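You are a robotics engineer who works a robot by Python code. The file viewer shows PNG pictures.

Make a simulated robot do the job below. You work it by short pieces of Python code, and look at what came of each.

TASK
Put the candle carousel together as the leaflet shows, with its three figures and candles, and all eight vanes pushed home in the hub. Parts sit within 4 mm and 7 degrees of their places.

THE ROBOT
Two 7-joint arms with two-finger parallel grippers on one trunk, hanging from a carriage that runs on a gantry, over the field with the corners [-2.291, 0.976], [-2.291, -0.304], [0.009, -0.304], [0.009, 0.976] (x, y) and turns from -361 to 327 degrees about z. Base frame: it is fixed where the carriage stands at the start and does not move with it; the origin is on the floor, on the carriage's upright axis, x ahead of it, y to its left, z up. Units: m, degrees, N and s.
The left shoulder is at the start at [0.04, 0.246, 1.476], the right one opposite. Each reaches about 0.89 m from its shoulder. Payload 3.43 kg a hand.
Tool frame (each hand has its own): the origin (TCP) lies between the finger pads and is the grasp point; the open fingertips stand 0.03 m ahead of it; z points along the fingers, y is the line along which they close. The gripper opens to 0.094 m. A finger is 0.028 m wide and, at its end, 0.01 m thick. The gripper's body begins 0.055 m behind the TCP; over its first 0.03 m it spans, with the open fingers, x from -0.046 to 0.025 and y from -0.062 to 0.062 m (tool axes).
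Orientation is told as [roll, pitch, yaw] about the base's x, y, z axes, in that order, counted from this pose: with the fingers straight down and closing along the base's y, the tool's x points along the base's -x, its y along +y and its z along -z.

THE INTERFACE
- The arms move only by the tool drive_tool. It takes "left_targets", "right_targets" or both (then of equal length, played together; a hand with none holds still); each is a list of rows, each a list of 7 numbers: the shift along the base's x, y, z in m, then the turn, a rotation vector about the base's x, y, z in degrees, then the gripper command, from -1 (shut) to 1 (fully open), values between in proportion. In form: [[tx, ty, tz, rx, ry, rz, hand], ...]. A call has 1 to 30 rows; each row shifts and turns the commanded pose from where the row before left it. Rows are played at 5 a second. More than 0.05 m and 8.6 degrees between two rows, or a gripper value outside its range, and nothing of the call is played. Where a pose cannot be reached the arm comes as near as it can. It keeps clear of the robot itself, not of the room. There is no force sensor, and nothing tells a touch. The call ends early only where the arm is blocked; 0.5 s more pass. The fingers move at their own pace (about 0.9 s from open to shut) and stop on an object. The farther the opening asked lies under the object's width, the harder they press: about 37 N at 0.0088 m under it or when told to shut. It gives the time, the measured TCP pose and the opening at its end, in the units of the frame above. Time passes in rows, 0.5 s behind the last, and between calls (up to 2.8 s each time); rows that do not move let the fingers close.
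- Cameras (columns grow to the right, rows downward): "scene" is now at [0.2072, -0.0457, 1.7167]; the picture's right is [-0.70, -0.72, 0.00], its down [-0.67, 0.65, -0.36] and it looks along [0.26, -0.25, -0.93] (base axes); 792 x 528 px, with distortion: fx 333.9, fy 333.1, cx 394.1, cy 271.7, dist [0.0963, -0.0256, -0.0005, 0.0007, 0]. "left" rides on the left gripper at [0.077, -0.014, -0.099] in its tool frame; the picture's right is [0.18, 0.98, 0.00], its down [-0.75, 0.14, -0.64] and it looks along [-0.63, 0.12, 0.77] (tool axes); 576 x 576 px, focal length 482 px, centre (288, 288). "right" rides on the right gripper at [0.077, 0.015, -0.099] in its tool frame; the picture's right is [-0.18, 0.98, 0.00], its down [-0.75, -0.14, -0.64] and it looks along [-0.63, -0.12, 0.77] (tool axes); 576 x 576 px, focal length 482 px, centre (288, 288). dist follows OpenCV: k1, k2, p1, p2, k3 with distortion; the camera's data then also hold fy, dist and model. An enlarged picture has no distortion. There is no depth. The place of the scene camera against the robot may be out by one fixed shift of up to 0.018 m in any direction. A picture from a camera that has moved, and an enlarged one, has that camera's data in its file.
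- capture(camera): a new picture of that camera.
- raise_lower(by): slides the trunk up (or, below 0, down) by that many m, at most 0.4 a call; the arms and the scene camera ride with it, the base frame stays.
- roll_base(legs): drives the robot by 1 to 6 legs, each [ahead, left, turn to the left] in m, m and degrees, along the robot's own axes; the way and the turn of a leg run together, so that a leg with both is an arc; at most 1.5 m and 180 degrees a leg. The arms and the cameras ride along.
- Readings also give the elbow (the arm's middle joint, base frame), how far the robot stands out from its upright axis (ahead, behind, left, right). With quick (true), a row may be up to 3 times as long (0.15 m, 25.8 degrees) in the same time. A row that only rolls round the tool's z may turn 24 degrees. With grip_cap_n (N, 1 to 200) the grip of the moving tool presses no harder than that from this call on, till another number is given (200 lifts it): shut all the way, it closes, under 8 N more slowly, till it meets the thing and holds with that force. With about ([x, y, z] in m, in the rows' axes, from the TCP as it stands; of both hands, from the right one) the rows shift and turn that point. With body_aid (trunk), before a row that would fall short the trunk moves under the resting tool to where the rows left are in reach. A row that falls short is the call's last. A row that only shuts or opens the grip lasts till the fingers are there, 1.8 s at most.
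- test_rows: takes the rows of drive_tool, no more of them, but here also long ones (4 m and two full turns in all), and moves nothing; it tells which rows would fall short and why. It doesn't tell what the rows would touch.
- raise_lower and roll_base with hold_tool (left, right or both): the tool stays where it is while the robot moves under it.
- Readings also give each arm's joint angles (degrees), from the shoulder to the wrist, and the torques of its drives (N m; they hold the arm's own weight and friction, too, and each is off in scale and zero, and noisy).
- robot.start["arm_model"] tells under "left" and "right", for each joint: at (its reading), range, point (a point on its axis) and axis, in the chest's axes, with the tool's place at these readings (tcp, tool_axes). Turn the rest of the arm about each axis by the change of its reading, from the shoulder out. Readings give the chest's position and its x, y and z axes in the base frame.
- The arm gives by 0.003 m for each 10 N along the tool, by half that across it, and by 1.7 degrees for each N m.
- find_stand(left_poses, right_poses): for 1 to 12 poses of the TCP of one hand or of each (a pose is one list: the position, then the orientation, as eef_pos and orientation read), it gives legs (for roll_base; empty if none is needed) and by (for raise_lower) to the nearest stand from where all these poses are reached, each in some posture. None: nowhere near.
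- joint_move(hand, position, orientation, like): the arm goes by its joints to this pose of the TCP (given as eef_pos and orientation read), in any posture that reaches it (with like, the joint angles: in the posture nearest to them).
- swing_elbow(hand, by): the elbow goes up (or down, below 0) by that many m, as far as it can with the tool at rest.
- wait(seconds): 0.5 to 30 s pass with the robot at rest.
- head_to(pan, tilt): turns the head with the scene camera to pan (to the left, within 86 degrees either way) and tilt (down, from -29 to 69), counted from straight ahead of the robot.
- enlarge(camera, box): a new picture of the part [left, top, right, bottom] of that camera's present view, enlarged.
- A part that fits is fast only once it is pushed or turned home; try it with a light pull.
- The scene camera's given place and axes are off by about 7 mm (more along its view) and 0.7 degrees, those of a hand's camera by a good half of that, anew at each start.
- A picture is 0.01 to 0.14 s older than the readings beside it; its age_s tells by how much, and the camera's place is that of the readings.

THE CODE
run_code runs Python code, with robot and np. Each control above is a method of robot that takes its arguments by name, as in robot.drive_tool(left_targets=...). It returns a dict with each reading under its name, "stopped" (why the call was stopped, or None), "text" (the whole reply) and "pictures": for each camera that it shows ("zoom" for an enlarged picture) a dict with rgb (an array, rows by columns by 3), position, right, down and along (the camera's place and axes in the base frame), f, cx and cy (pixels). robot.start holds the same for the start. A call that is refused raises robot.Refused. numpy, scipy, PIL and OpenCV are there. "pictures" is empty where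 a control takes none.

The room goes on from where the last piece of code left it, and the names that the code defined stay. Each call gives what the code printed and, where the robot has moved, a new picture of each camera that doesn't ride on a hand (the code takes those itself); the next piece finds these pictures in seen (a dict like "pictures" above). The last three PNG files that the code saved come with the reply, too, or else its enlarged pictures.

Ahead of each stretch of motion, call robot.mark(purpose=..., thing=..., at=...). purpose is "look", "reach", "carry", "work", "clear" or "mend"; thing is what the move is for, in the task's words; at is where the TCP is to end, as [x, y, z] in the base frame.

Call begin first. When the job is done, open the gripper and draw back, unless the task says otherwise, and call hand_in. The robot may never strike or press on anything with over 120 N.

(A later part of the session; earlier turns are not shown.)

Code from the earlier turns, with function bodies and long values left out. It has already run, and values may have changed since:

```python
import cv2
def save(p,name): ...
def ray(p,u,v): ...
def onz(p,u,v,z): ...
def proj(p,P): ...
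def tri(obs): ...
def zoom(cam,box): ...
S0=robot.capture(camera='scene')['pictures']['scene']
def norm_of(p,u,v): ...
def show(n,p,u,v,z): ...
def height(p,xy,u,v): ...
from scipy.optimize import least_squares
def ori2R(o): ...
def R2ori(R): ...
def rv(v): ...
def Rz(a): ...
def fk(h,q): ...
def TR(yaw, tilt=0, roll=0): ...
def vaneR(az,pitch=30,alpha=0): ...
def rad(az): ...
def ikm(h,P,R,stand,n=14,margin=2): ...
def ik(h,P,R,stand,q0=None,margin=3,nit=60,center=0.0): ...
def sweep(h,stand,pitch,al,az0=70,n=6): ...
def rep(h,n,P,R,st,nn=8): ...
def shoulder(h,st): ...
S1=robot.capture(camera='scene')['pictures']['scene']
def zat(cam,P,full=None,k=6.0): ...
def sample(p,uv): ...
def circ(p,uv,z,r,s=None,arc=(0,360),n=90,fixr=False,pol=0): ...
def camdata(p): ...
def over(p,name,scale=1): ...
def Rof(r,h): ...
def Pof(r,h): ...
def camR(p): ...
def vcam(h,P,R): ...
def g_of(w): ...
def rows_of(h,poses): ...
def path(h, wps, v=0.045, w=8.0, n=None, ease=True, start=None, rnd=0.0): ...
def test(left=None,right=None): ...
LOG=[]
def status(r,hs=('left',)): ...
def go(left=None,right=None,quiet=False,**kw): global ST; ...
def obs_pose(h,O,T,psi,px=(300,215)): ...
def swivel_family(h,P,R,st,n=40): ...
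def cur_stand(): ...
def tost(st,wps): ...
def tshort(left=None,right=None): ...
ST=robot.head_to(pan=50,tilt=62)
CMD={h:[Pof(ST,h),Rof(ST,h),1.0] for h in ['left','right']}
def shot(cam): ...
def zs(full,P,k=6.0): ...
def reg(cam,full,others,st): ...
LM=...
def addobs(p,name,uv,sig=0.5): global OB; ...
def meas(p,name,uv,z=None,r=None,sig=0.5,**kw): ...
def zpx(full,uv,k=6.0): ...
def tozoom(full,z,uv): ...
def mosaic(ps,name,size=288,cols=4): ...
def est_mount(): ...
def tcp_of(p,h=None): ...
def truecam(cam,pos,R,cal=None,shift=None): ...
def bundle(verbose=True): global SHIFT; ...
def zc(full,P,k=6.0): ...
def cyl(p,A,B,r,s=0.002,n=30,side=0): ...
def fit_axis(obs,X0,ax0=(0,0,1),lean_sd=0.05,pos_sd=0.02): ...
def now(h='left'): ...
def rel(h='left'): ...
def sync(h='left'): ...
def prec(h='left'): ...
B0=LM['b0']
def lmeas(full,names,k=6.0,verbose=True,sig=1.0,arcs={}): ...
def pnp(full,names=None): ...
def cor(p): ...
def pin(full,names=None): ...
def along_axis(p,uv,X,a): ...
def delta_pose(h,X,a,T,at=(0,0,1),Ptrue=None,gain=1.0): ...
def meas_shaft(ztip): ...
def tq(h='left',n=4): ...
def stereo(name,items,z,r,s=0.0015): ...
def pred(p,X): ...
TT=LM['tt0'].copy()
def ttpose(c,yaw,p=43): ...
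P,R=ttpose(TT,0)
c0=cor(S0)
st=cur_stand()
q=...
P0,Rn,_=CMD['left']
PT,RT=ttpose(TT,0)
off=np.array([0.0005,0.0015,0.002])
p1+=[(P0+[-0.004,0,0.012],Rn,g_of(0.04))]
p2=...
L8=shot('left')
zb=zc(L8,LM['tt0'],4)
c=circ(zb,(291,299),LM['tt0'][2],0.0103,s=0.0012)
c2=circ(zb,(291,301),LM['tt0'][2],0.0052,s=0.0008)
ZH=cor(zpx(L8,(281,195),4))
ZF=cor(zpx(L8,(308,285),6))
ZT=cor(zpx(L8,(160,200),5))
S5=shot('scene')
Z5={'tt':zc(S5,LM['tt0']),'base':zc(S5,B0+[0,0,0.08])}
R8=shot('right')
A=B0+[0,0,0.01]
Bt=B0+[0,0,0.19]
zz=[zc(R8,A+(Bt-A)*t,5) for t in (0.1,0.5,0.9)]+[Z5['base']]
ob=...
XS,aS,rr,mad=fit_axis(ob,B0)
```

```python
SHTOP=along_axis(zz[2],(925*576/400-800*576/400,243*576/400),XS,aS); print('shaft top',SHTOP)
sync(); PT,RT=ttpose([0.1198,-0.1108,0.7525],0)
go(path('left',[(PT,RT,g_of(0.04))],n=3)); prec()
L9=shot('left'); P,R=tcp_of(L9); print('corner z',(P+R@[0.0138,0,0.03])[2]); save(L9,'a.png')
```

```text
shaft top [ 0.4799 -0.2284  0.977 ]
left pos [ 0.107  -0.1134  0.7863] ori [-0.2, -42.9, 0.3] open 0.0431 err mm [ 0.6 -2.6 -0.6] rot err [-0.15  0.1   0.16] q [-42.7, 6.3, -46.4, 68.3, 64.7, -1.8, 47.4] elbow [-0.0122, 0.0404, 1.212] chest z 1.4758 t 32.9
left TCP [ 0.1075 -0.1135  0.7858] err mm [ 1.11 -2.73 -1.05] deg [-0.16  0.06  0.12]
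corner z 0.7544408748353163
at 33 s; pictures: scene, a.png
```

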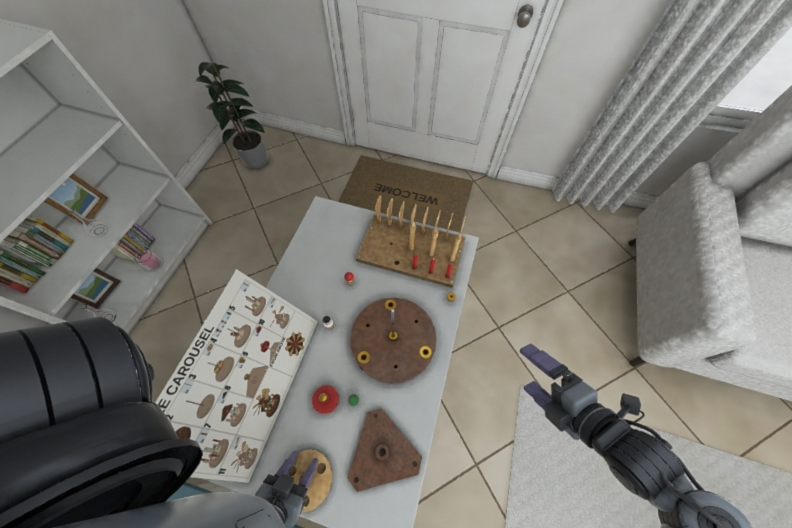

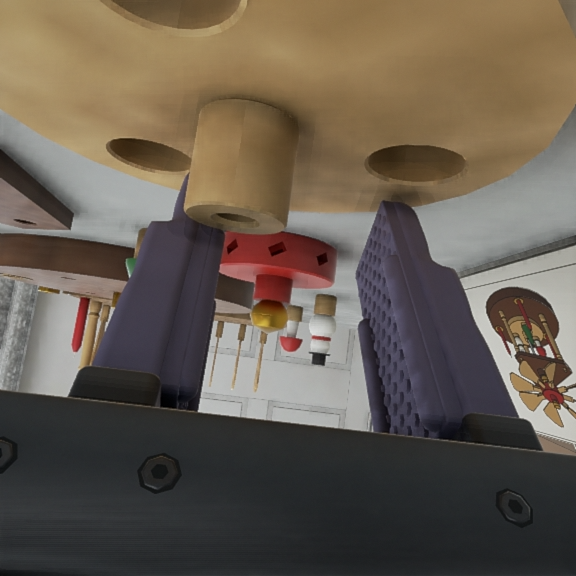

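```python
S6=shot('scene'); z6=zc(S6,LM['tt0']); save(z6,'a.png')
L10=shot('left'); save(L10,'b.png'); print(LOG[-1]); prec()
zb=cor(zpx(L10,(236,200),4)); save(zb,'c.png')
```

```text
clock: 32.9
left_eef_pos: [0.107, -0.1134, 0.7863]
left_orientation: [-0.2, -42.9, 0.3]
left_opening: 0.0431
left_joint angles: [-42.7, 6.3, -46.4, 68.3, 64.7, -1.8, 47.4]
left_joint torques: [-10.22, -0.96, -1.76, 2.94, 0.68, 0.3, -0.11]
left_elbow: [-0.0122, 0.0404, 1.212]
right_eef_pos: [0.4156, -0.5467, 1.0385]
right_orientation: [-54.6, -1.7, 134.2]
right_opening: 0.0942
right_joint angles: [18.6, 9.5, -14.9, 79.2, -71.5, -24.6, -76.6]
right_joint torques: [15.62, -1.94, 3.14, 10.08, 0.27, 0.92, -0.01]
right_elbow: [-0.0093, -0.6155, 1.1669]
left joints allow a turn about the tool's z of: [230.0, -130.0]
trunk travel left (down, up): [-0.629, 0.152]
robot x, y, heading: [-0.0037, -0.2708, -32.3]
stands out: [0.578, 0.255, 0.343, 0.36]
chest position: [-0.0004, -0.2714, 1.4758]
chest axes: [[0.8453, -0.5343, 0.0001], [0.5343, 0.8453, 0.0001], [-0.0001, -0.0001, 1.0]]
head pan, tilt: [49.9, 62.1]
left TCP [ 0.1075 -0.1135  0.7858] err mm [ 1.11 -2.73 -1.05] deg [-0.16  0.06  0.12]
at 33 s; pictures: a.png, b.png, c.png
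```

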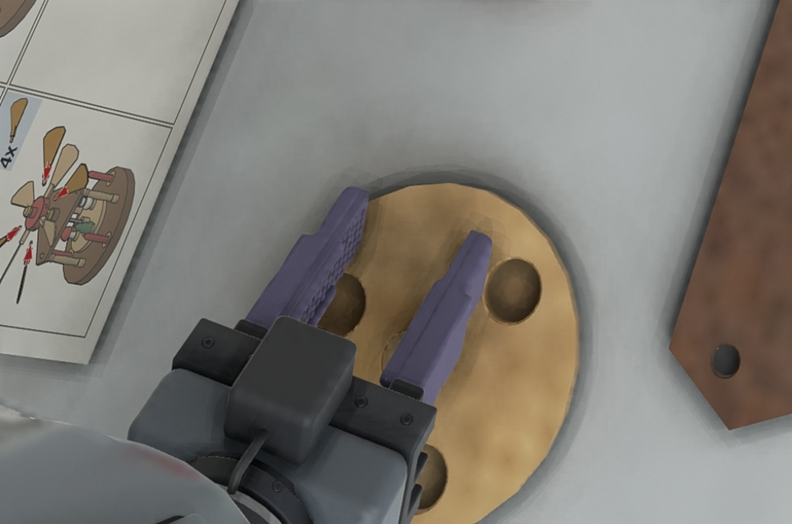

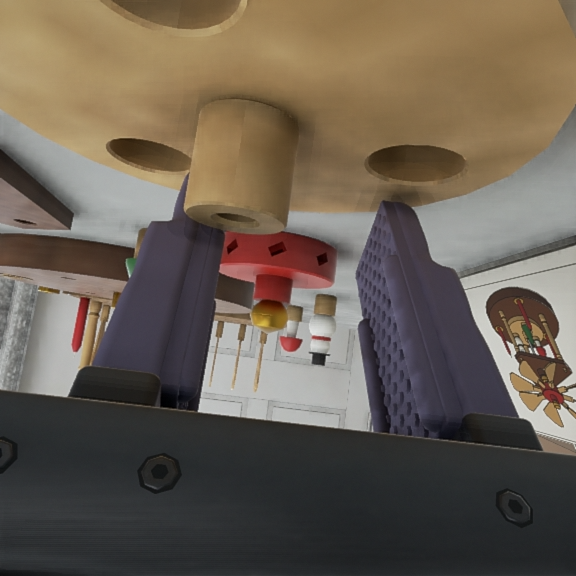

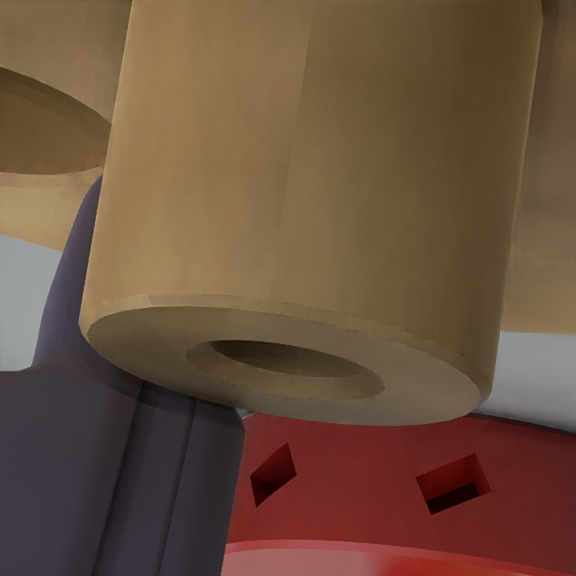

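```python
z=cor(z6); cc=circ(z,(513,291),0.7525,0.0114,s=0.002); print('scene ttA',cc['X'],cc['r'],cc['X']-LM['ttA'])
for n,uv in [('ttA',(150,153)),('ttC',(415,164))]:
    z=cor(zpx(L10,uv,4)); cc=circ(z,tozoom(cor(L10),z,uv),0.7525,0.011,s=0.002,arc=(0,360) if n=='ttC' else (170,380)); print(n,cc['X'],cc['r'],cc['X']-LM[n])
def circ3(p,uv,r,z0,**kw):
    # circle of known radius: slide its plane along the ray until the fitted radius matches
    z=z0
    for i in range(3):
        c=circ(p,uv,z,r,**kw); uv=c['uv']; X=p['position']+(c['X']-p['position'])*r/c['r']; z=X[2]
    c['X']=X; return c
zb=cor(zb); d=ray(zb,286,367); X0=zb['position']+d*0.102; print(X0)
c=circ3(zb,(286,367),0.0105,X0[2],s=0.0008); print(c); over(zb,'a.png')
```

```text
scene ttA [ 0.1224 -0.1558  0.7525] 0.01140395868608703 [-0.0282 -0.0194 -0.0005]
ttA [ 0.1217 -0.1566  0.7525] 0.010628530475897435 [-0.0288 -0.0201 -0.0005]
ttC [ 0.0965 -0.0905  0.7525] 0.011139246188390881 [-0.0276 -0.02    0.0005]
[ 0.0892 -0.1308  0.7749]
{'uv': array([286.1638, 371.3897]), 'X': array([ 0.0915, -0.1308,  0.7746]), 'r': np.float64(0.010500457277918896), 'mad': np.float64(0.05139479827427455)}
at 33 s; pictures: a.png
```

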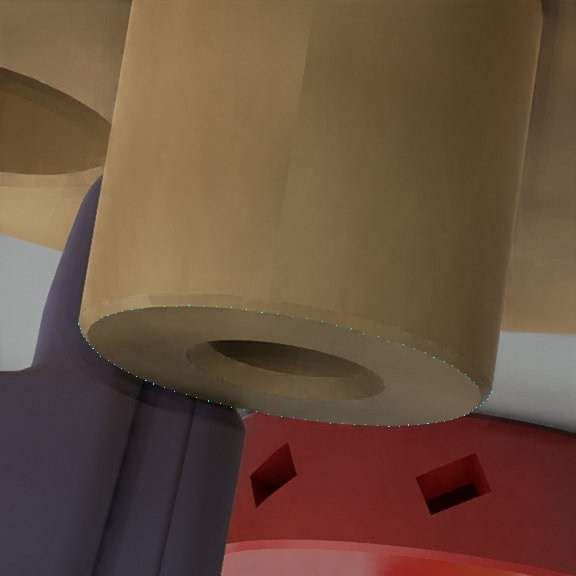

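```python
PT,RT=ttpose([0.0918,-0.1308,0.7525],0)
robot.mark(purpose='mend',thing='turntable',at=[float(x) for x in PT])
sync(); P0=CMD['left'][0].copy(); g0=CMD['left'][2]; g7=g_of(0.066)
go([(P0+[0.001,0,0.005],RT,g0),(P0+[0.002,-0.003,0.010],RT,g7),(P0+[0.002,-0.010,0.011],RT,g7),(np.array([P0[0],PT[1],P0[2]+0.011]),RT,g7)]); prec()
L11=shot('left'); save(L11,'a.png')
```

```text
left pos [ 0.1071 -0.1314  0.7977] ori [0.0, -42.9, -0.5] open 0.0662 err mm [-0.4 -0.6  0.9] rot err [ 0.   0.1 -0.5] q [-43.0, 5.7, -47.2, 71.2, 65.7, -2.7, 44.1] elbow [-0.0109, 0.0405, 1.2131] chest z 1.4759 t 34.2
left TCP [ 0.1079 -0.1293  0.7975] err mm [0.4  1.46 0.66] deg [ 0.04  0.1  -0.34]
at 34 s; pictures: scene, a.png
```

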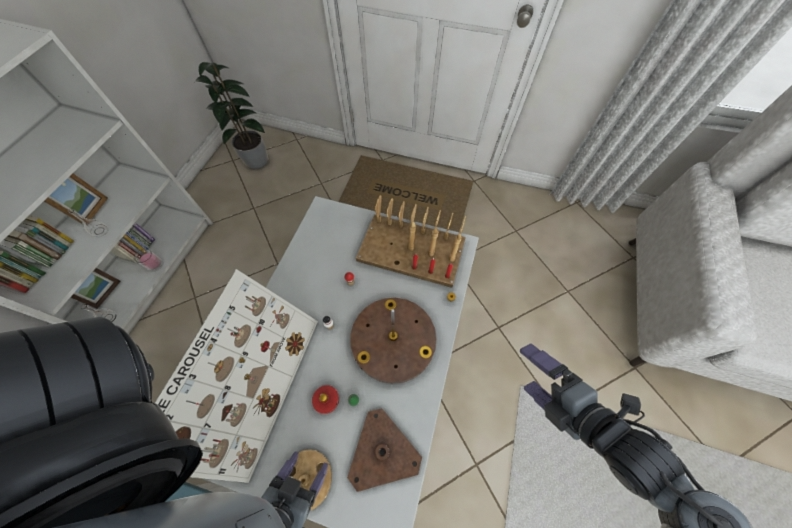

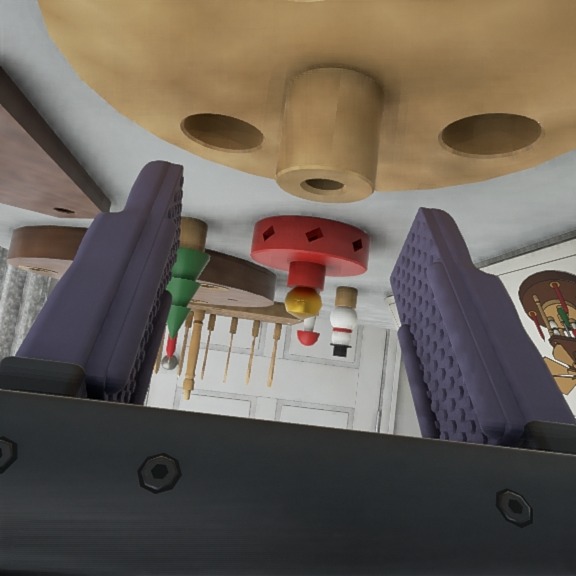

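```python
ZT2=cor(zpx(L11,(183,280),4)); ZH2=cor(zpx(L11,(310,262),4)); ZF2=cor(zpx(L11,(328,322),6))
def inhand(full,X):
    P,R=tcp_of(full); return R.T@(np.array(X)-P)
zb=cor(zpx(L11,(325,183),4)); c=circ3(zb,tozoom(cor(L11),zb,(325,183)),0.0105,0.775,s=0.0008); print(c)
P,R=tcp_of(L11); PT,RT=ttpose(c['X']-[0,0,0.0225],0); d=PT-P; print(d)
P0=CMD['left'][0].copy()
go([(P0+d*[f,min(1,2*f),f*f],RT,g7) for f in (0.15,0.35,0.55,0.75,0.9,1.0)]); prec()
L12=shot('left'); zb=cor(zc(L12,c['X'],4)); c2=circ3(zb,proj(zb,c['X'])[0],0.0105,0.775,s=0.0015); print(c2,inhand(L12,c2['X'])); save(L12,'a.png'); save(ZT2,'b.png')
```

```text
{'uv': array([285.1642, 300.6383]), 'X': array([ 0.0851, -0.1294,  0.7778]), 'r': np.float64(0.01049674567273048), 'mad': np.float64(0.13489123821358237)}
[-0.0362 -0.0001 -0.0079]
left pos [ 0.0719 -0.1311  0.7875] ori [-0.1, -42.9, -0.2] open 0.0662 err mm [ 0.5 -0.2 -1.4] rot err [-0.07  0.1  -0.27] q [-43.1, 1.1, -47.0, 62.9, 66.6, 2.2, 47.5] elbow [-0.0256, 0.0166, 1.2143] chest z 1.4759 t 35.8
left TCP [ 0.0705 -0.1305  0.7878] err mm [-0.88  0.36 -1.16] deg [-0.1  -0.02 -0.3 ]
{'uv': array([284.5122, 287.407 ]), 'X': array([ 0.1155, -0.1259,  0.772 ]), 'r': np.float64(0.01003506853191168), 'mad': np.float64(0.3173279335972846)} [-0.0221  0.0049  0.0422]
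at 36 s; pictures: scene, a.png, b.png
```

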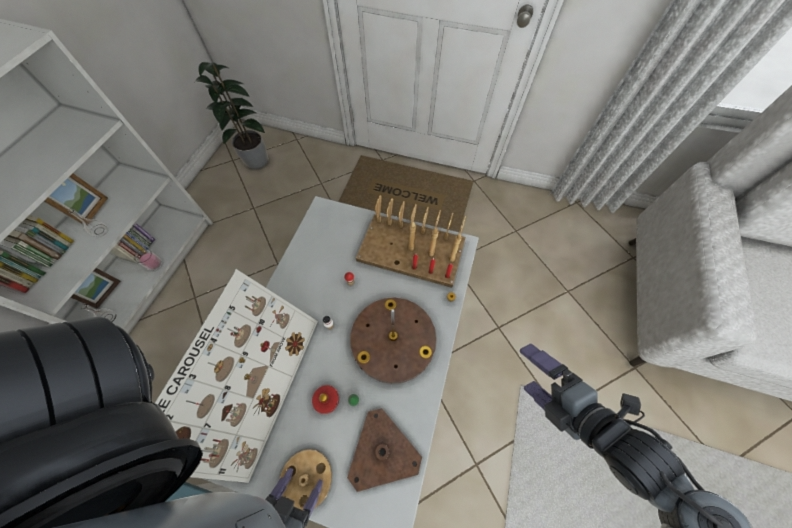

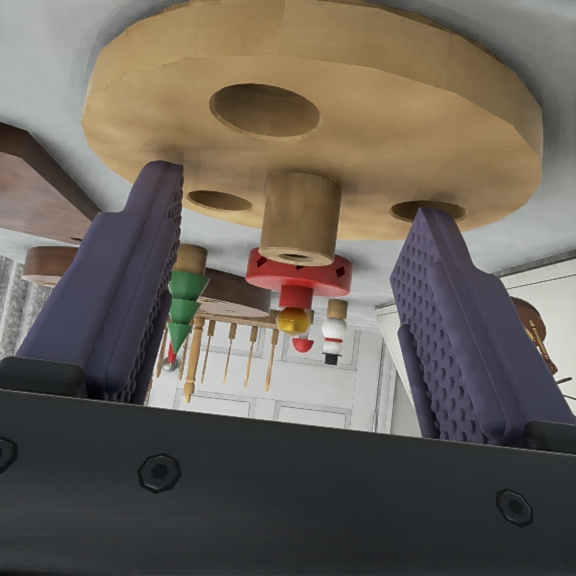

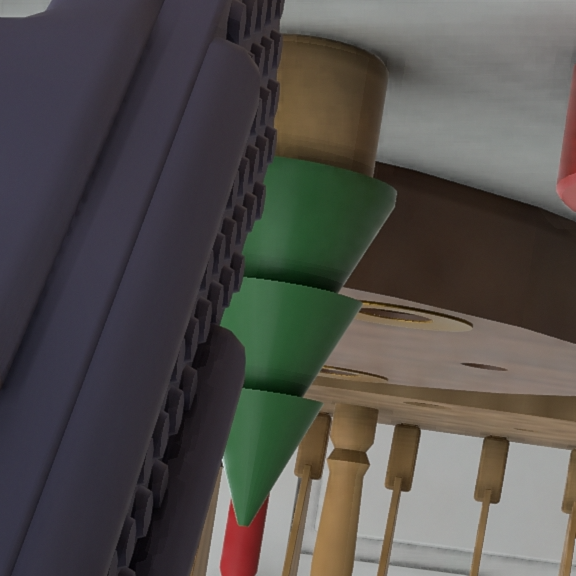

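```python
S7=shot('scene'); z7=zc(S7,[0.09,-0.13,0.775]); c=circ(z7,proj(z7,[0.09,-0.1308,0.775])[0],0.775,0.0108,s=0.002); print('scene boss',c)
zb=zc(L12,[0.0915,-0.1308,0.765],4); ob=cyl(zb,[0.0915,-0.1308,0.757],[0.0915,-0.1308,0.772],0.011,s=0.002); X,a,rr,mad=fit_axis(ob,[0.0915,-0.1308,0.765],lean_sd=0.001); print(X,rr,mad)
Xb=zb['position']+(X-zb['position'])*0.011/rr; print('by width',Xb)
for n,uv in [('ttB',(265,111))]:
    z=cor(zpx(L12,uv,4)); cc=circ(z,tozoom(cor(L12),z,uv),0.7525,0.0113,s=0.002); print(n,cc['X'],cc['r'],cc['X']-LM[n])
mosaic([z7,zb,z],'a.png',450)
print(tcp_of(L12)[0])
```

```text
scene boss {'uv': array([394.2936, 265.6575]), 'X': array([ 0.0901, -0.1293,  0.775 ]), 'r': np.float64(0.010894364528861623), 'mad': np.float64(0.11629967772491379)}
[ 0.0889 -0.1295  0.765 ] 0.011114651932319005 0.01691441335108094
by width [ 0.0875 -0.1297  0.7654]
ttB [ 0.0518 -0.1444  0.7525] 0.01135982344887205 [-0.0285 -0.0179  0.0001]
[ 0.0705 -0.1305  0.7878]
at 36 s; pictures: a.png
```

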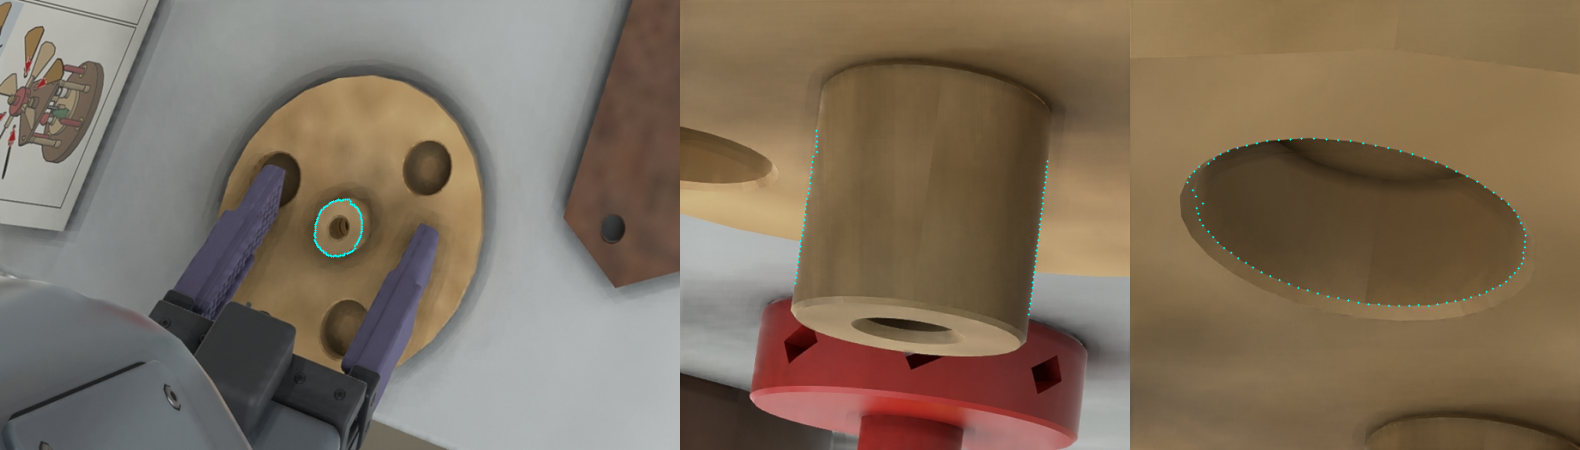

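```python
P0=CMD['left'][0].copy(); d=np.array([0.0058,0.001,-0.0005])
go([(P0+d*0.6,RT,g7),(P0+d,RT,g7),(P0+d,RT,-1)],grip_cap_n=30); prec()
L13=shot('left'); save(L13,'a.png')
P0=CMD['left'][0].copy()
for y2 in [-60,60]:
    Ph,Rh=ttpose([B0[0],B0[1],0.977+0.014+0.0125],y2); Pl,Rl=ttpose([B0[0],B0[1],0.793],y2)
    print(y2,tshort([(P0+[0,0,0.05],RT,-1),((0.17,-0.17,0.93),TR(0,43),-1),((0.34,-0.2,1.04),TR(y2*0.6,43),-1),(Ph,Rh,-1),(Pl,Rl,-1)]))
```

```text
left pos [ 0.0768 -0.1291  0.786 ] ori [0.0, -42.9, -0.5] open 0.0213 err mm [-0.4  0.8 -2.4] rot err [ 0.   0.1 -0.5] q [-42.9, 1.6, -46.7, 63.4, 66.2, 1.7, 47.3] elbow [-0.0249, 0.0195, 1.2136] chest z 1.4759 t 38.1
left TCP [ 0.0757 -0.1301  0.7857] err mm [-1.43 -0.26 -2.71] deg [ 0.04  0.16 -0.33]
-60 every row is in reach
60 left hand would fall short: row 3, 4, 5 (row 3: the arm would meet the robot's body; short by 0.068 m and 12.0 degrees; another posture of the arm reaches the last pose)
at 38 s; pictures: scene, a.png
```

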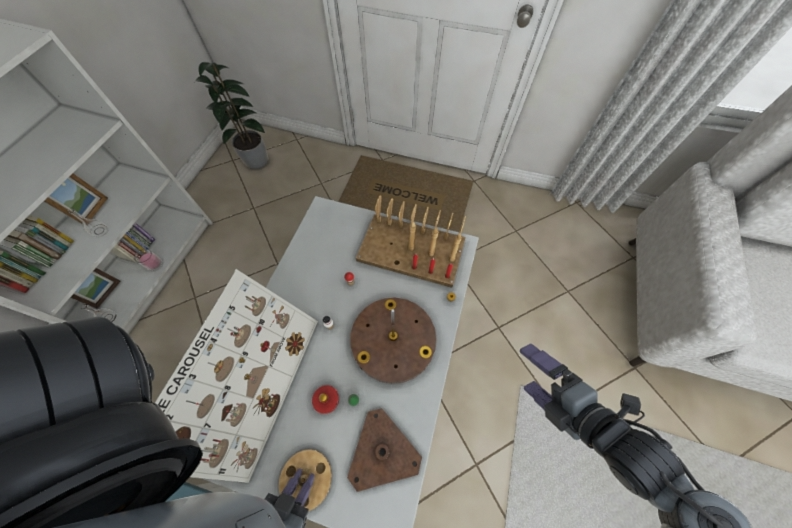

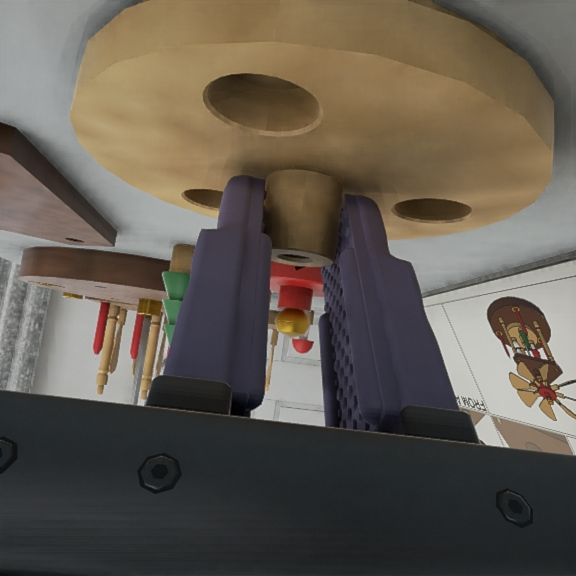

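```python
S8=shot('scene'); z8=zc(S8,[0.09,-0.13,0.775]); c=circ(z8,proj(z8,[0.09,-0.1295,0.775])[0],0.775,0.0053,s=0.0015); print('boss hole',c['X'],c['r'])
Pg,Rg=tcp_of(L13); Pg=(Pg+Pof(ST,'left'))/2
TTH=dict(p=Rg.T@(np.array([0.090,-0.1295,0.740])-Pg),a=Rg.T@[0,0,1]); print(TTH)
CMD['left'][0]=Pg
Rh=TR(-60,43); Ph=np.array([B0[0],B0[1],0.977+0.02])-Rh@TTH['p']
robot.mark(purpose='carry',thing='turntable',at=[float(x) for x in Ph-[0,0,0.216]])
p=path('left',[(Pg+[0,0,0.012],RT,-1),(Pg+[0.005,0,0.04],RT,-1)],n=2,ease=False)
p+=path('left',[((0.17,-0.165,0.94),TR(-8,43),-1),((0.33,-0.19,1.05),TR(-40,43),-1),(Ph+[-0.035,0.008,0.018],TR(-57,43),-1)],start=p[-1],v=0.04,ease=False)
p+=path('left',[(Ph,Rh,-1)],start=p[-1],n=3)
print(tshort(p),len(p)); go(p); prec()
R9=shot('right'); L14=shot('left'); S9=shot('scene')
mosaic([zc(R9,[B0[0],B0[1],0.995],3),cor(L14)],'a.png',576); save(zc(S9,[B0[0],B0[1],1.01],5),'b.png')
```

```text
boss hole [ 0.0906 -0.1288  0.775 ] 0.004621806170217097
{'p': array([0.0211, 0.0002, 0.043 ]), 'a': array([-0.6799,  0.0007, -0.7333])}
every row is in reach 17
left pos [ 0.4748 -0.217   1.0459] ori [0.3, -42.9, -60.3] open 0.0213 err mm [ 1.8 -0.4  3.1] rot err [ 0.2  -0.14 -0.1 ] q [-17.2, 76.6, -30.4, 124.4, -6.2, -23.6, 61.0] elbow [0.3388, 0.1911, 1.3783] chest z 1.4772 t 41.9
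left TCP [ 0.4762 -0.2155  1.0453] err mm [3.2  1.18 2.48] deg [ 0.15 -0.15  0.06]
at 42 s; pictures: scene, a.png, b.png
```

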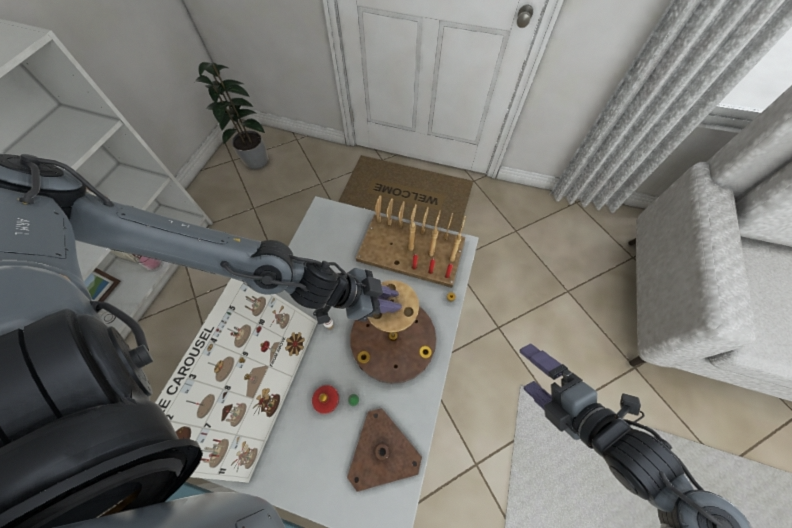

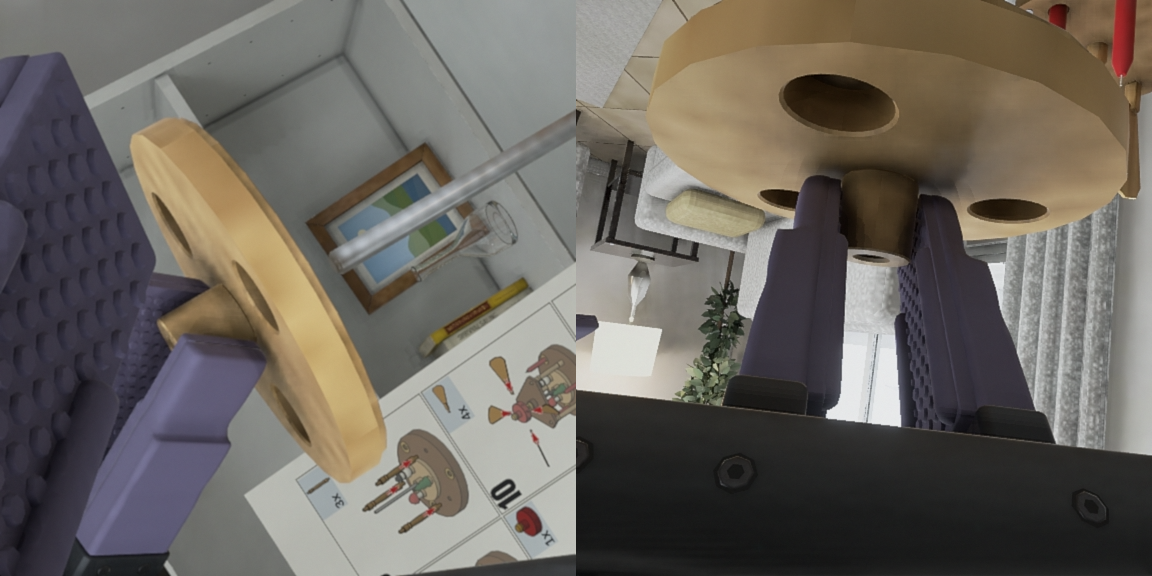

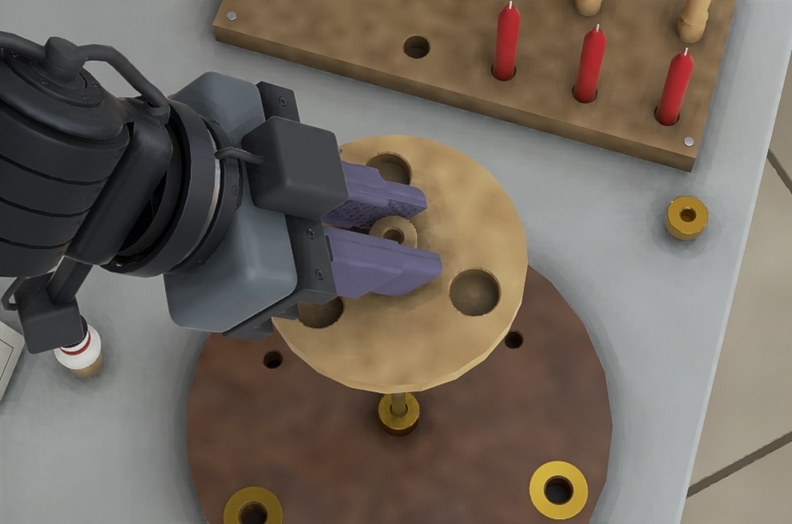

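```python
def purple(c): return (c[...,2]>c[...,1]*1.12+2)&(c[...,2]>c[...,0]*1.05)
def edge_fit(items,X0,R0_,free=(1,1,1,1,1,0),s_mm=(3,1.5,0.8,0.6),prior=(0.01,0.05),scale=False,mask=True,gmin=1.0,verbose=True):
    # items: (picture, fn(X,R,picture)->(points, tangents) in the body frame)
    X=np.array(X0,float); R=np.array(R0_); Xi,Ri=X.copy(),R.copy(); fr=np.array(free,bool); sc=1.0
    for s in s_mm:
        D=[]
        for p,fn in items:
            Pb,Tb=fn(X,R,p); Pw=X+(Pb*sc)@R.T; Tw=Tb@R.T; uv=proj(p,Pw); tv=proj(p,Pw+Tw*1e-4)-uv; tv/=np.linalg.norm(tv,axis=1)[:,None]+1e-12; nv=np.stack([-tv[:,1],tv[:,0]],1)
            ppm=p['f']/((Pw-p['position'])@p['along'])/1000; sp=np.maximum(s*ppm,2.0); t=np.linspace(-1,1,41)[None]*sp[:,None]
            Q=uv[:,None]+t[...,None]*nv[:,None]; H,W=p['rgb'].shape[:2]; ok=(Q.min((1,2))>2)&(Q[...,0].max(1)<W-2)&(Q[...,1].max(1)<H-2)
            I=sample(p,Q); g=np.linalg.norm(np.gradient(I,axis=1),axis=-1)/(t[:,1]-t[:,0])[:,None]
            gw=g*np.exp(-0.5*np.linspace(-1,1,41)**2)[None]; k=np.clip(gw.argmax(1),1,39); i=np.arange(len(k)); a,b,c=g[i,k-1],g[i,k],g[i,k+1]
            off=np.clip(0.5*(a-c)/np.minimum(a-2*b+c,-1e-9),-1,1); E=uv+nv*(t[i,k]+off*(t[:,1]-t[:,0]))[:,None]
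            ok&=(b>gmin)&(k>1)&(k<39)
            if mask: ok&=~purple(I).any(1)
            if ok.sum(): D.append((p,Pb[ok],nv[ok],E[ok],ppm[ok]))
        def pose(w):
            v=np.zeros(6); v[fr]=w[:fr.sum()]; return X+v[:3],R@cv2.Rodrigues(v[3:])[0],(w[-1]+1 if scale else 1.0)
        def f(w):
            X2,R2,s2=pose(w); r=[((proj(p,X2+(Pb*s2)@R2.T)-E)*nv).sum(1)/ppm/0.15 for p,Pb,nv,E,ppm in D]
            return np.concatenate(r+[(X2-Xi)/prior[0],cv2.Rodrigues(Ri.T@R2)[0].ravel()/prior[1]])
        so=least_squares(f,np.zeros(fr.sum()+scale),loss='cauchy',x_scale=1e-3); X,R,sc=pose(so.x)
    for p,Pb,nv,E,ppm in D: p.setdefault('_ov',[]).append(E)
    if verbose:
        sd=np.sqrt(np.diag(np.linalg.pinv(so.jac.T@so.jac)))
        print('fit',X,'axis',R[:,2],'scale %.4f'%sc,'n',[len(d[1]) for d in D],'mad %.3f'%(np.median(np.abs(so.fun[:-6]))*0.15),'sd',np.round(sd*1000,2))
    return X,R
def ring(r,h,part='all',n=72,c=(0,0),lim=0.0):
    an=np.linspace(0,2*np.pi,n,endpoint=False); D=np.stack([np.cos(an),np.sin(an),0*an],1); P=D*r+[c[0],c[1],h]; T=np.stack([-D[:,1],D[:,0],0*an],1)
    def fn(X,R,p):
        if part=='all': return P,T
        v=(R.T@(p['position']-X))[None]-P; v[:,2]=0; d=(v*D).sum(1)/np.linalg.norm(v,axis=1); m=d>lim if part=='near' else d<-lim
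        return P[m],T[m]
    return fn
def sil(r,h0,h1,n=12,r1=None):
    def fn(X,R,p):
        v=R.T@(p['position']-X); d=np.hypot(v[0],v[1]); u=np.array([v[0],v[1],0])/d; w=np.array([-u[1],u[0],0]); P=[];T=[]
        rb=r if r1 is None else r1
        for t in np.linspace(0,1,n):
            h=h0+(h1-h0)*t; rr=r+(rb-r)*t; k=(rb-r)/(h1-h0); cs=np.clip((rr+k*(v[2]-h))/d,-.95,.95)
            for sg in (-1,1):
                e=u*cs+sg*w*np.sqrt(1-cs*cs); P.append(e*rr+[0,0,h]); T.append(e*k+[0,0,1])
        return np.array(P),np.array(T)
    return fn
def both(*fs):
    def fn(X,R,p):
        o=[f(X,R,p) for f in fs]; return np.vstack([a for a,b in o]),np.vstack([b for a,b in o])
    return fn
def repin_obs(R,names=('hA','kA','kC')): lmeas(R,list(names),verbose=False); pin(R)
repin_obs(R9); lmeas(S9,['kB','kC','bush','s1','s2'],verbose=False,sig=0.5); pin(S9)
P,R=tcp_of(L14); X0=P+R@TTH['p']; print('by hand',X0,R@TTH['a'])
zo=zc(R9,X0+[0,0,0.005],4); zs_=zc(S9,X0+[0,0,0.012])
rr=0.0622
X,Rb=edge_fit([(zo,both(ring(rr,0.0122),ring(rr,0.0005,'near'),sil(rr,0.002,0.011,4))),(zs_,both(ring(rr,0.0122),ring(0.0053,0.035,n=24)))],X0,np.eye(3),scale=True)
mosaic([zo,zs_],'a.png',576)
```

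```text
right pin [ 0.3   0.34 -0.22] [-0.01   0.006 -0.071] res 0.05
scene pin [-0.12  0.42  0.14] [-0.029  0.006 -0.012] res 0.25
by hand [ 0.4835 -0.2273  0.9995] [-0.0034  0.0002  1.    ]
fit [ 0.4822 -0.2265  0.9994] axis [-0.0029  0.0021  1.    ] scale 0.9891 n [107, 70] mad 0.118 sd [0.04 0.06 0.03 0.65 0.6  0.61]
at 42 s; pictures: a.png
```

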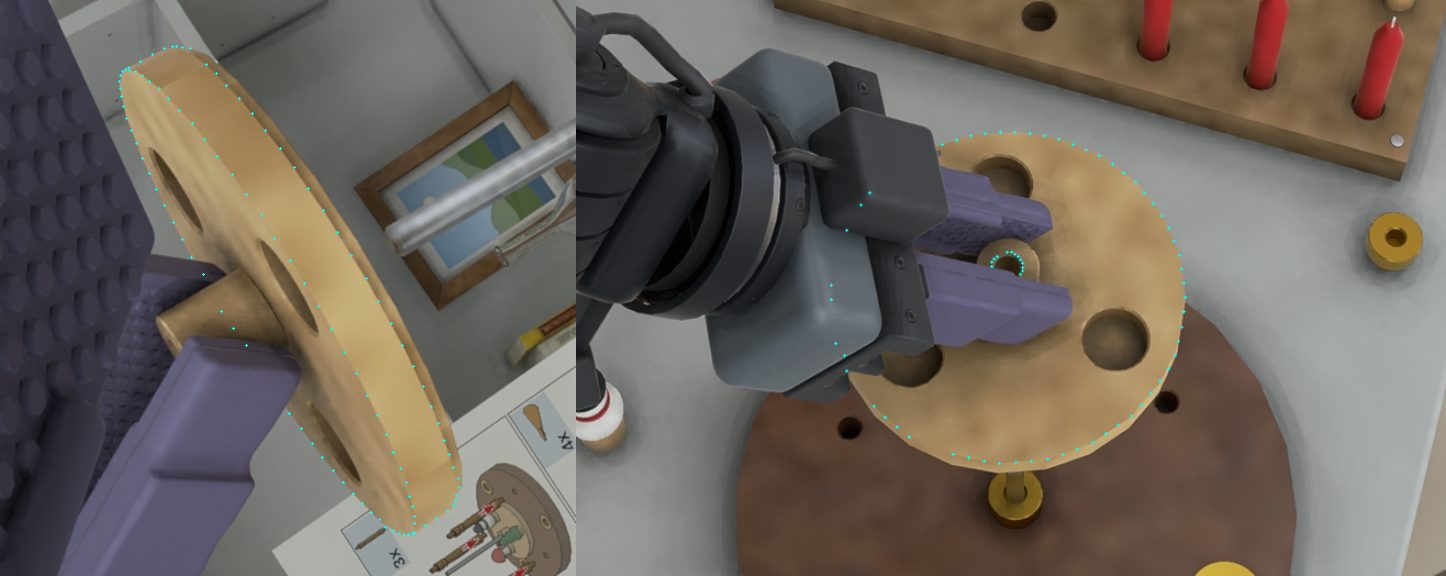

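```python
def fit_tt(R_,S_,X0,R0_=np.eye(3)):
    zo=zc(R_,X0+[0,0,0.008],4); zs_=zc(S_,X0+[0,0,0.012]); rr=0.0617
    X,Rb=edge_fit([(zo,both(ring(rr,0.0124),sil(rr,0.005,0.011,5),sil(0.011,0.016,0.033,8))),(zs_,both(ring(rr,0.0124,n=144),ring(0.0053,0.035,n=24),ring(0.0108,0.035,'far',n=36)))],X0,R0_,scale=True,s_mm=(2,1,0.7))
    mosaic([zo,zs_],'a.png',576); print('off mm',(X-SHTOP)*1000); return X,Rb
X,Rb=fit_tt(R9,S9,X,Rb)
```

```text
fit [ 0.4822 -0.2265  0.9991] axis [-0.003   0.0011  1.    ] scale 0.9966 n [79, 142] mad 0.079 sd [0.03 0.04 0.03 0.54 0.59 0.42]
off mm [ 2.3053  1.9021 22.0555]
at 42 s; pictures: a.png
```

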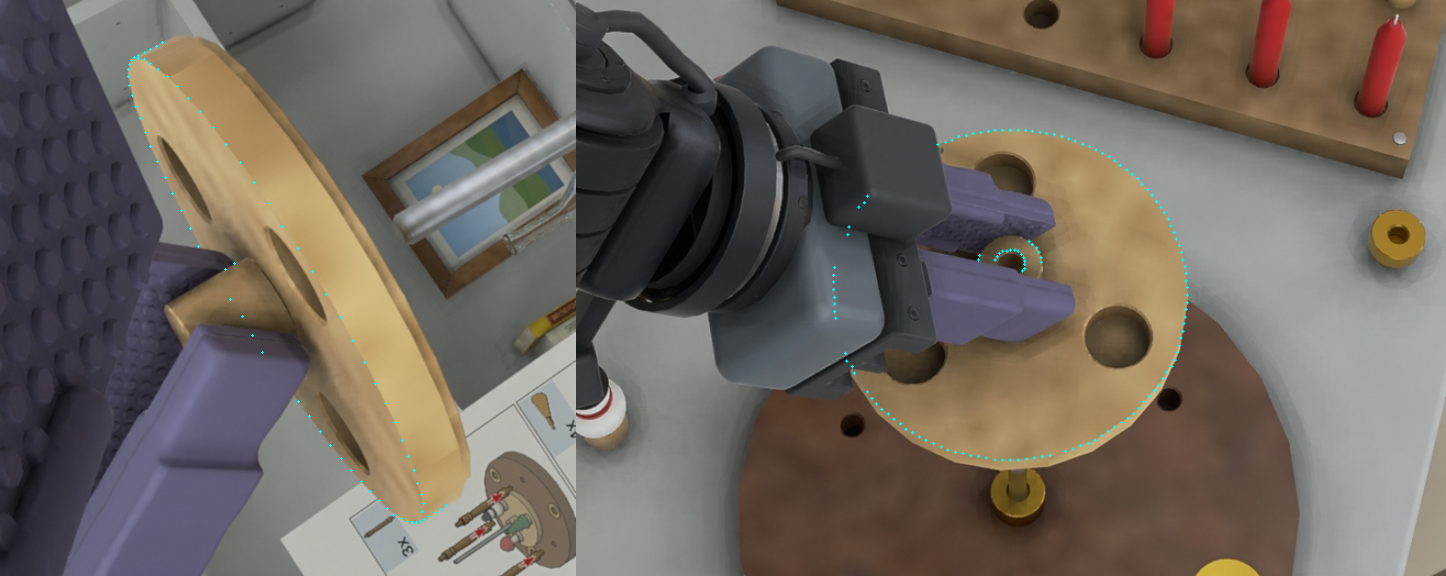

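```python
Pn,Rn=delta_pose('left',X,Rb[:,2],SHTOP+[0,0,0.0055]); P0=CMD['left'][0].copy()
go([(P0+(Pn-P0)*[min(1,f*1.5),min(1,f*1.5),f],Rn,-1) for f in (0.35,0.7,1.0)])
def look_tt(X0):
    R_=shot('right'); S_=shot('scene'); repin_obs(R_); lmeas(S_,['kB','kC','bush','s1','s2'],verbose=False,sig=0.5); pin(S_)
    return fit_tt(R_,S_,X0)
X,Rb=look_tt(SHTOP+[0,0,0.0055])
```

```text
left pos [ 0.4712 -0.2194  1.027 ] ori [0.3, -42.9, -60.3] open 0.0213 err mm [ 0.3 -0.8  0.7] rot err [ 0.13 -0.31 -0.1 ] q [-16.9, 73.3, -31.6, 122.2, -5.7, -23.4, 57.9] elbow [0.3321, 0.1909, 1.3587] chest z 1.4772 t 43.0
right pin [ 0.26  0.29 -0.24] [-0.01   0.004 -0.065] res 0.05
scene pin [-0.14  0.4   0.24] [-0.028  0.009 -0.011] res 0.33
fit [ 0.4787 -0.2284  0.982 ] axis [-0.0028  0.0011  1.    ] scale 0.9970 n [80, 141] mad 0.088 sd [0.03 0.03 0.03 0.58 0.63 0.42]
off mm [-1.2249  0.0218  4.9765]
at 43 s; pictures: scene, a.png
```

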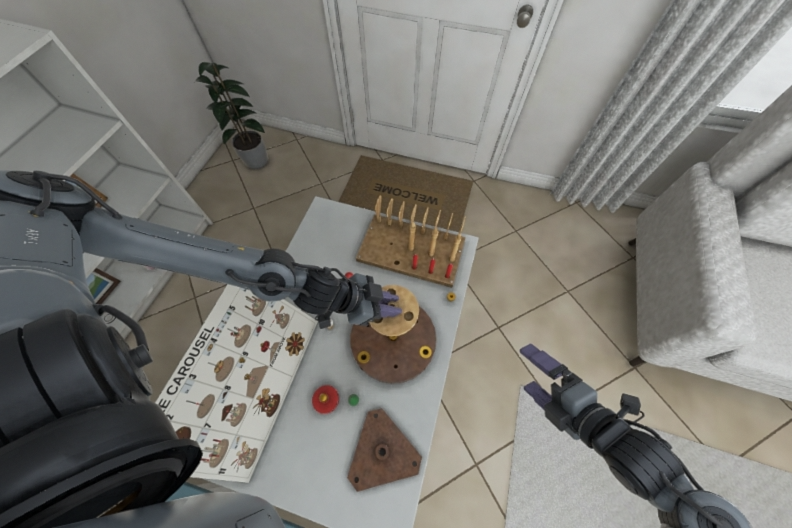

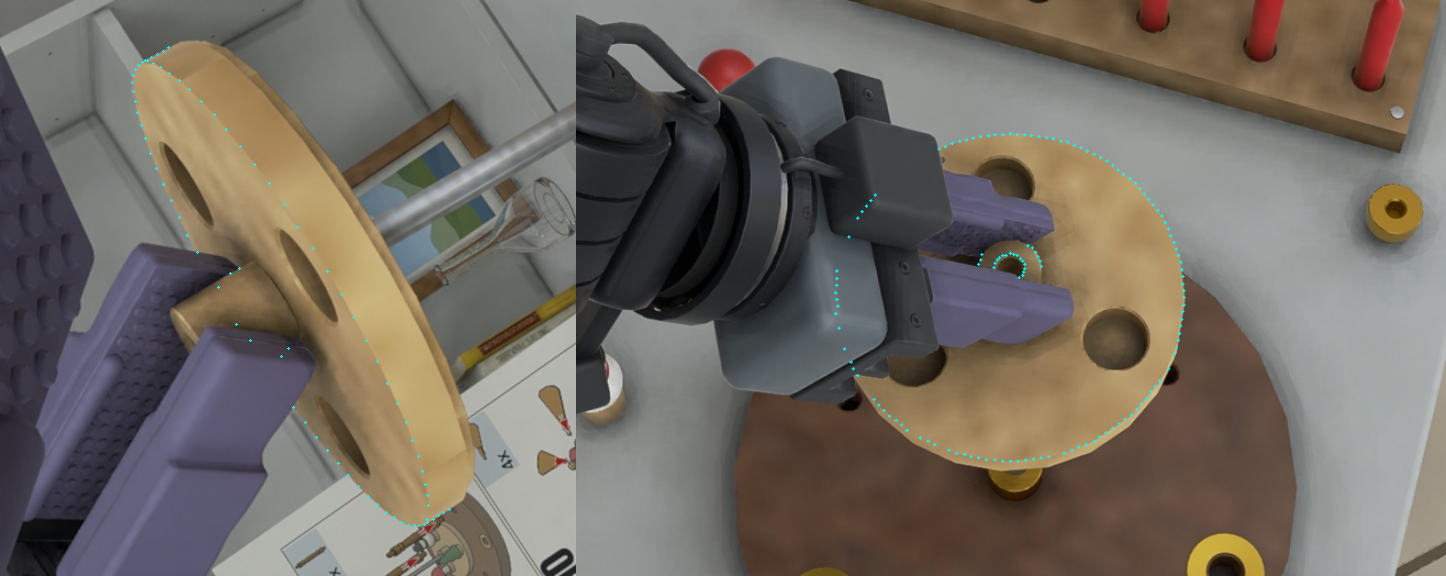

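```python
P0,Rn,_=CMD['left']; P0=P0.copy(); d=np.array([0.0011,0,0])
go([(P0+d+[0,0,-z],Rn,-1) for z in (0.001,0.004,0.008,0.013,0.02)]); tq(n=3)
X,Rb=look_tt(SHTOP+[0,0,-0.015])
```

```text
left pos [ 0.4731 -0.2185  1.0077] ori [0.3, -42.9, -60.3] open 0.0213 err mm [1.1 0.1 1.4] rot err [ 0.13 -0.31 -0.1 ] q [-16.3, 70.0, -32.7, 118.9, -5.4, -22.3, 54.9] elbow [0.3229, 0.1876, 1.3452] chest z 1.4772 t 44.4
[0.4748, -0.217, 1.0459] [4.4, 14.24, 8.38, 5.85, 1.46, 0.38, -0.05]
[0.4712, -0.2194, 1.027] [4.26, 13.04, 8.0, 5.8, 1.5, 0.61, -0.12]
[0.4731, -0.2185, 1.0077] [4.79, 12.8, 8.12, 6.09, 1.24, 0.67, -0.09]
right pin [ 0.32  0.33 -0.24] [-0.011  0.008 -0.067] res 0.05
scene pin [-0.16  0.4   0.25] [-0.027  0.006 -0.012] res 0.34
fit [ 0.4795 -0.2284  0.9619] axis [-0.0029  0.0011  1.    ] scale 0.9970 n [77, 144] mad 0.085 sd [0.03 0.03 0.03 0.64 0.67 0.41]
off mm [ -0.3882  -0.0004 -15.1194]
at 44 s; pictures: scene, a.png
```

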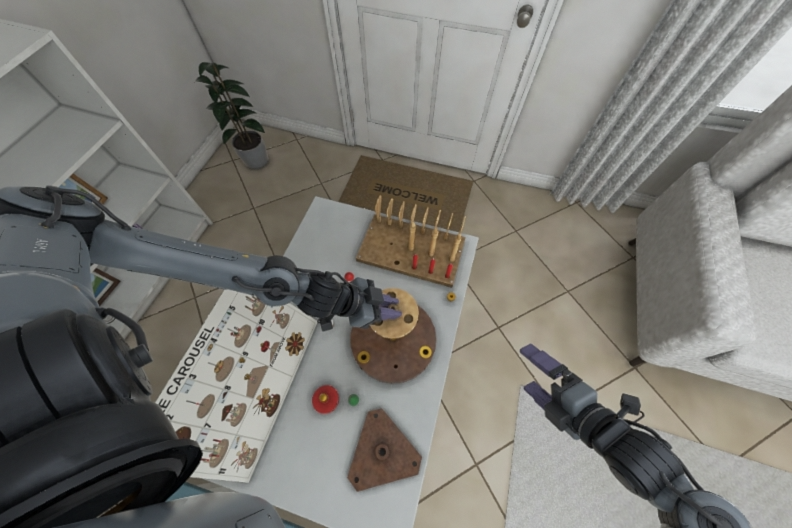

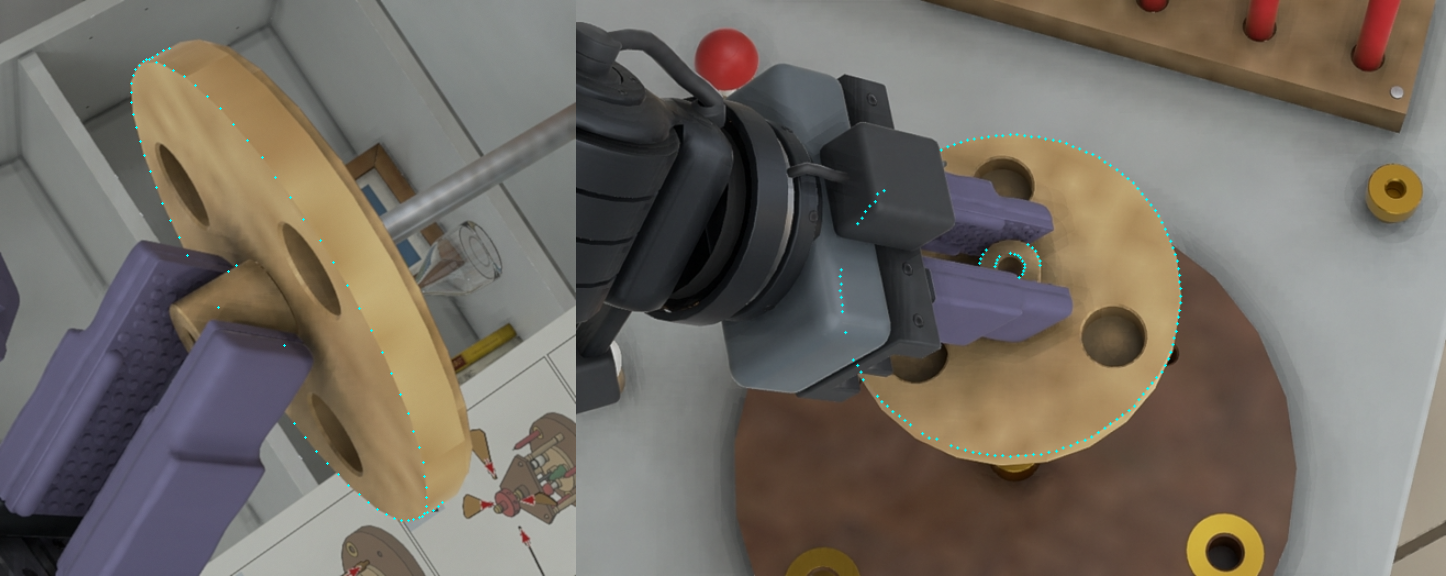

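```python
P0,Rn,_=CMD['left']; P0=P0.copy()
go(path('left',[(P0+[0.0003,0,-0.176],Rn,-1)],v=0.013)); tq(n=2)
R_=shot('right'); S_=shot('scene'); repin_obs(R_,('hA',)); lmeas(S_,['kB','kC','bush','s1','s2'],verbose=False,sig=0.5); pin(S_)
X,Rb=fit_tt(R_,S_,B0+[0,0,0.005]); print((X-B0)*1000)
```

```text
left pos [ 0.4734 -0.2195  0.8308] ori [0.2, -43.1, -60.3] open 0.0213 err mm [ 1.1 -0.9  0.5] rot err [-0.08 -0.35 -0.16] q [-8.3, 45.9, -41.6, 84.2, -2.3, -6.7, 36.7] elbow [0.2779, 0.118, 1.2253] chest z 1.4772 t 48.0
[0.4731, -0.2185, 1.0077] [4.79, 12.8, 8.12, 6.09, 1.24, 0.67, -0.09]
[0.4734, -0.2195, 0.8308] [4.56, 11.19, 6.43, 6.19, 1.0, 0.67, -0.1]
right pin [ 0.28 -0.09  0.01] [-0.005 -0.02  -0.027] res 0.01
scene pin [-0.25  0.31  0.02] [-0.033 -0.011  0.02 ] res 0.34
fit [ 0.4799 -0.2285  0.7863] axis [-0.0038  0.001   1.    ] scale 0.9987 n [73, 149] mad 0.125 sd [0.03 0.04 0.06 0.99 1.05 0.44]
off mm [  -0.0517   -0.0318 -190.7411]
[-0.2455  0.1129  5.4592]
at 48 s; pictures: scene, a.png
```

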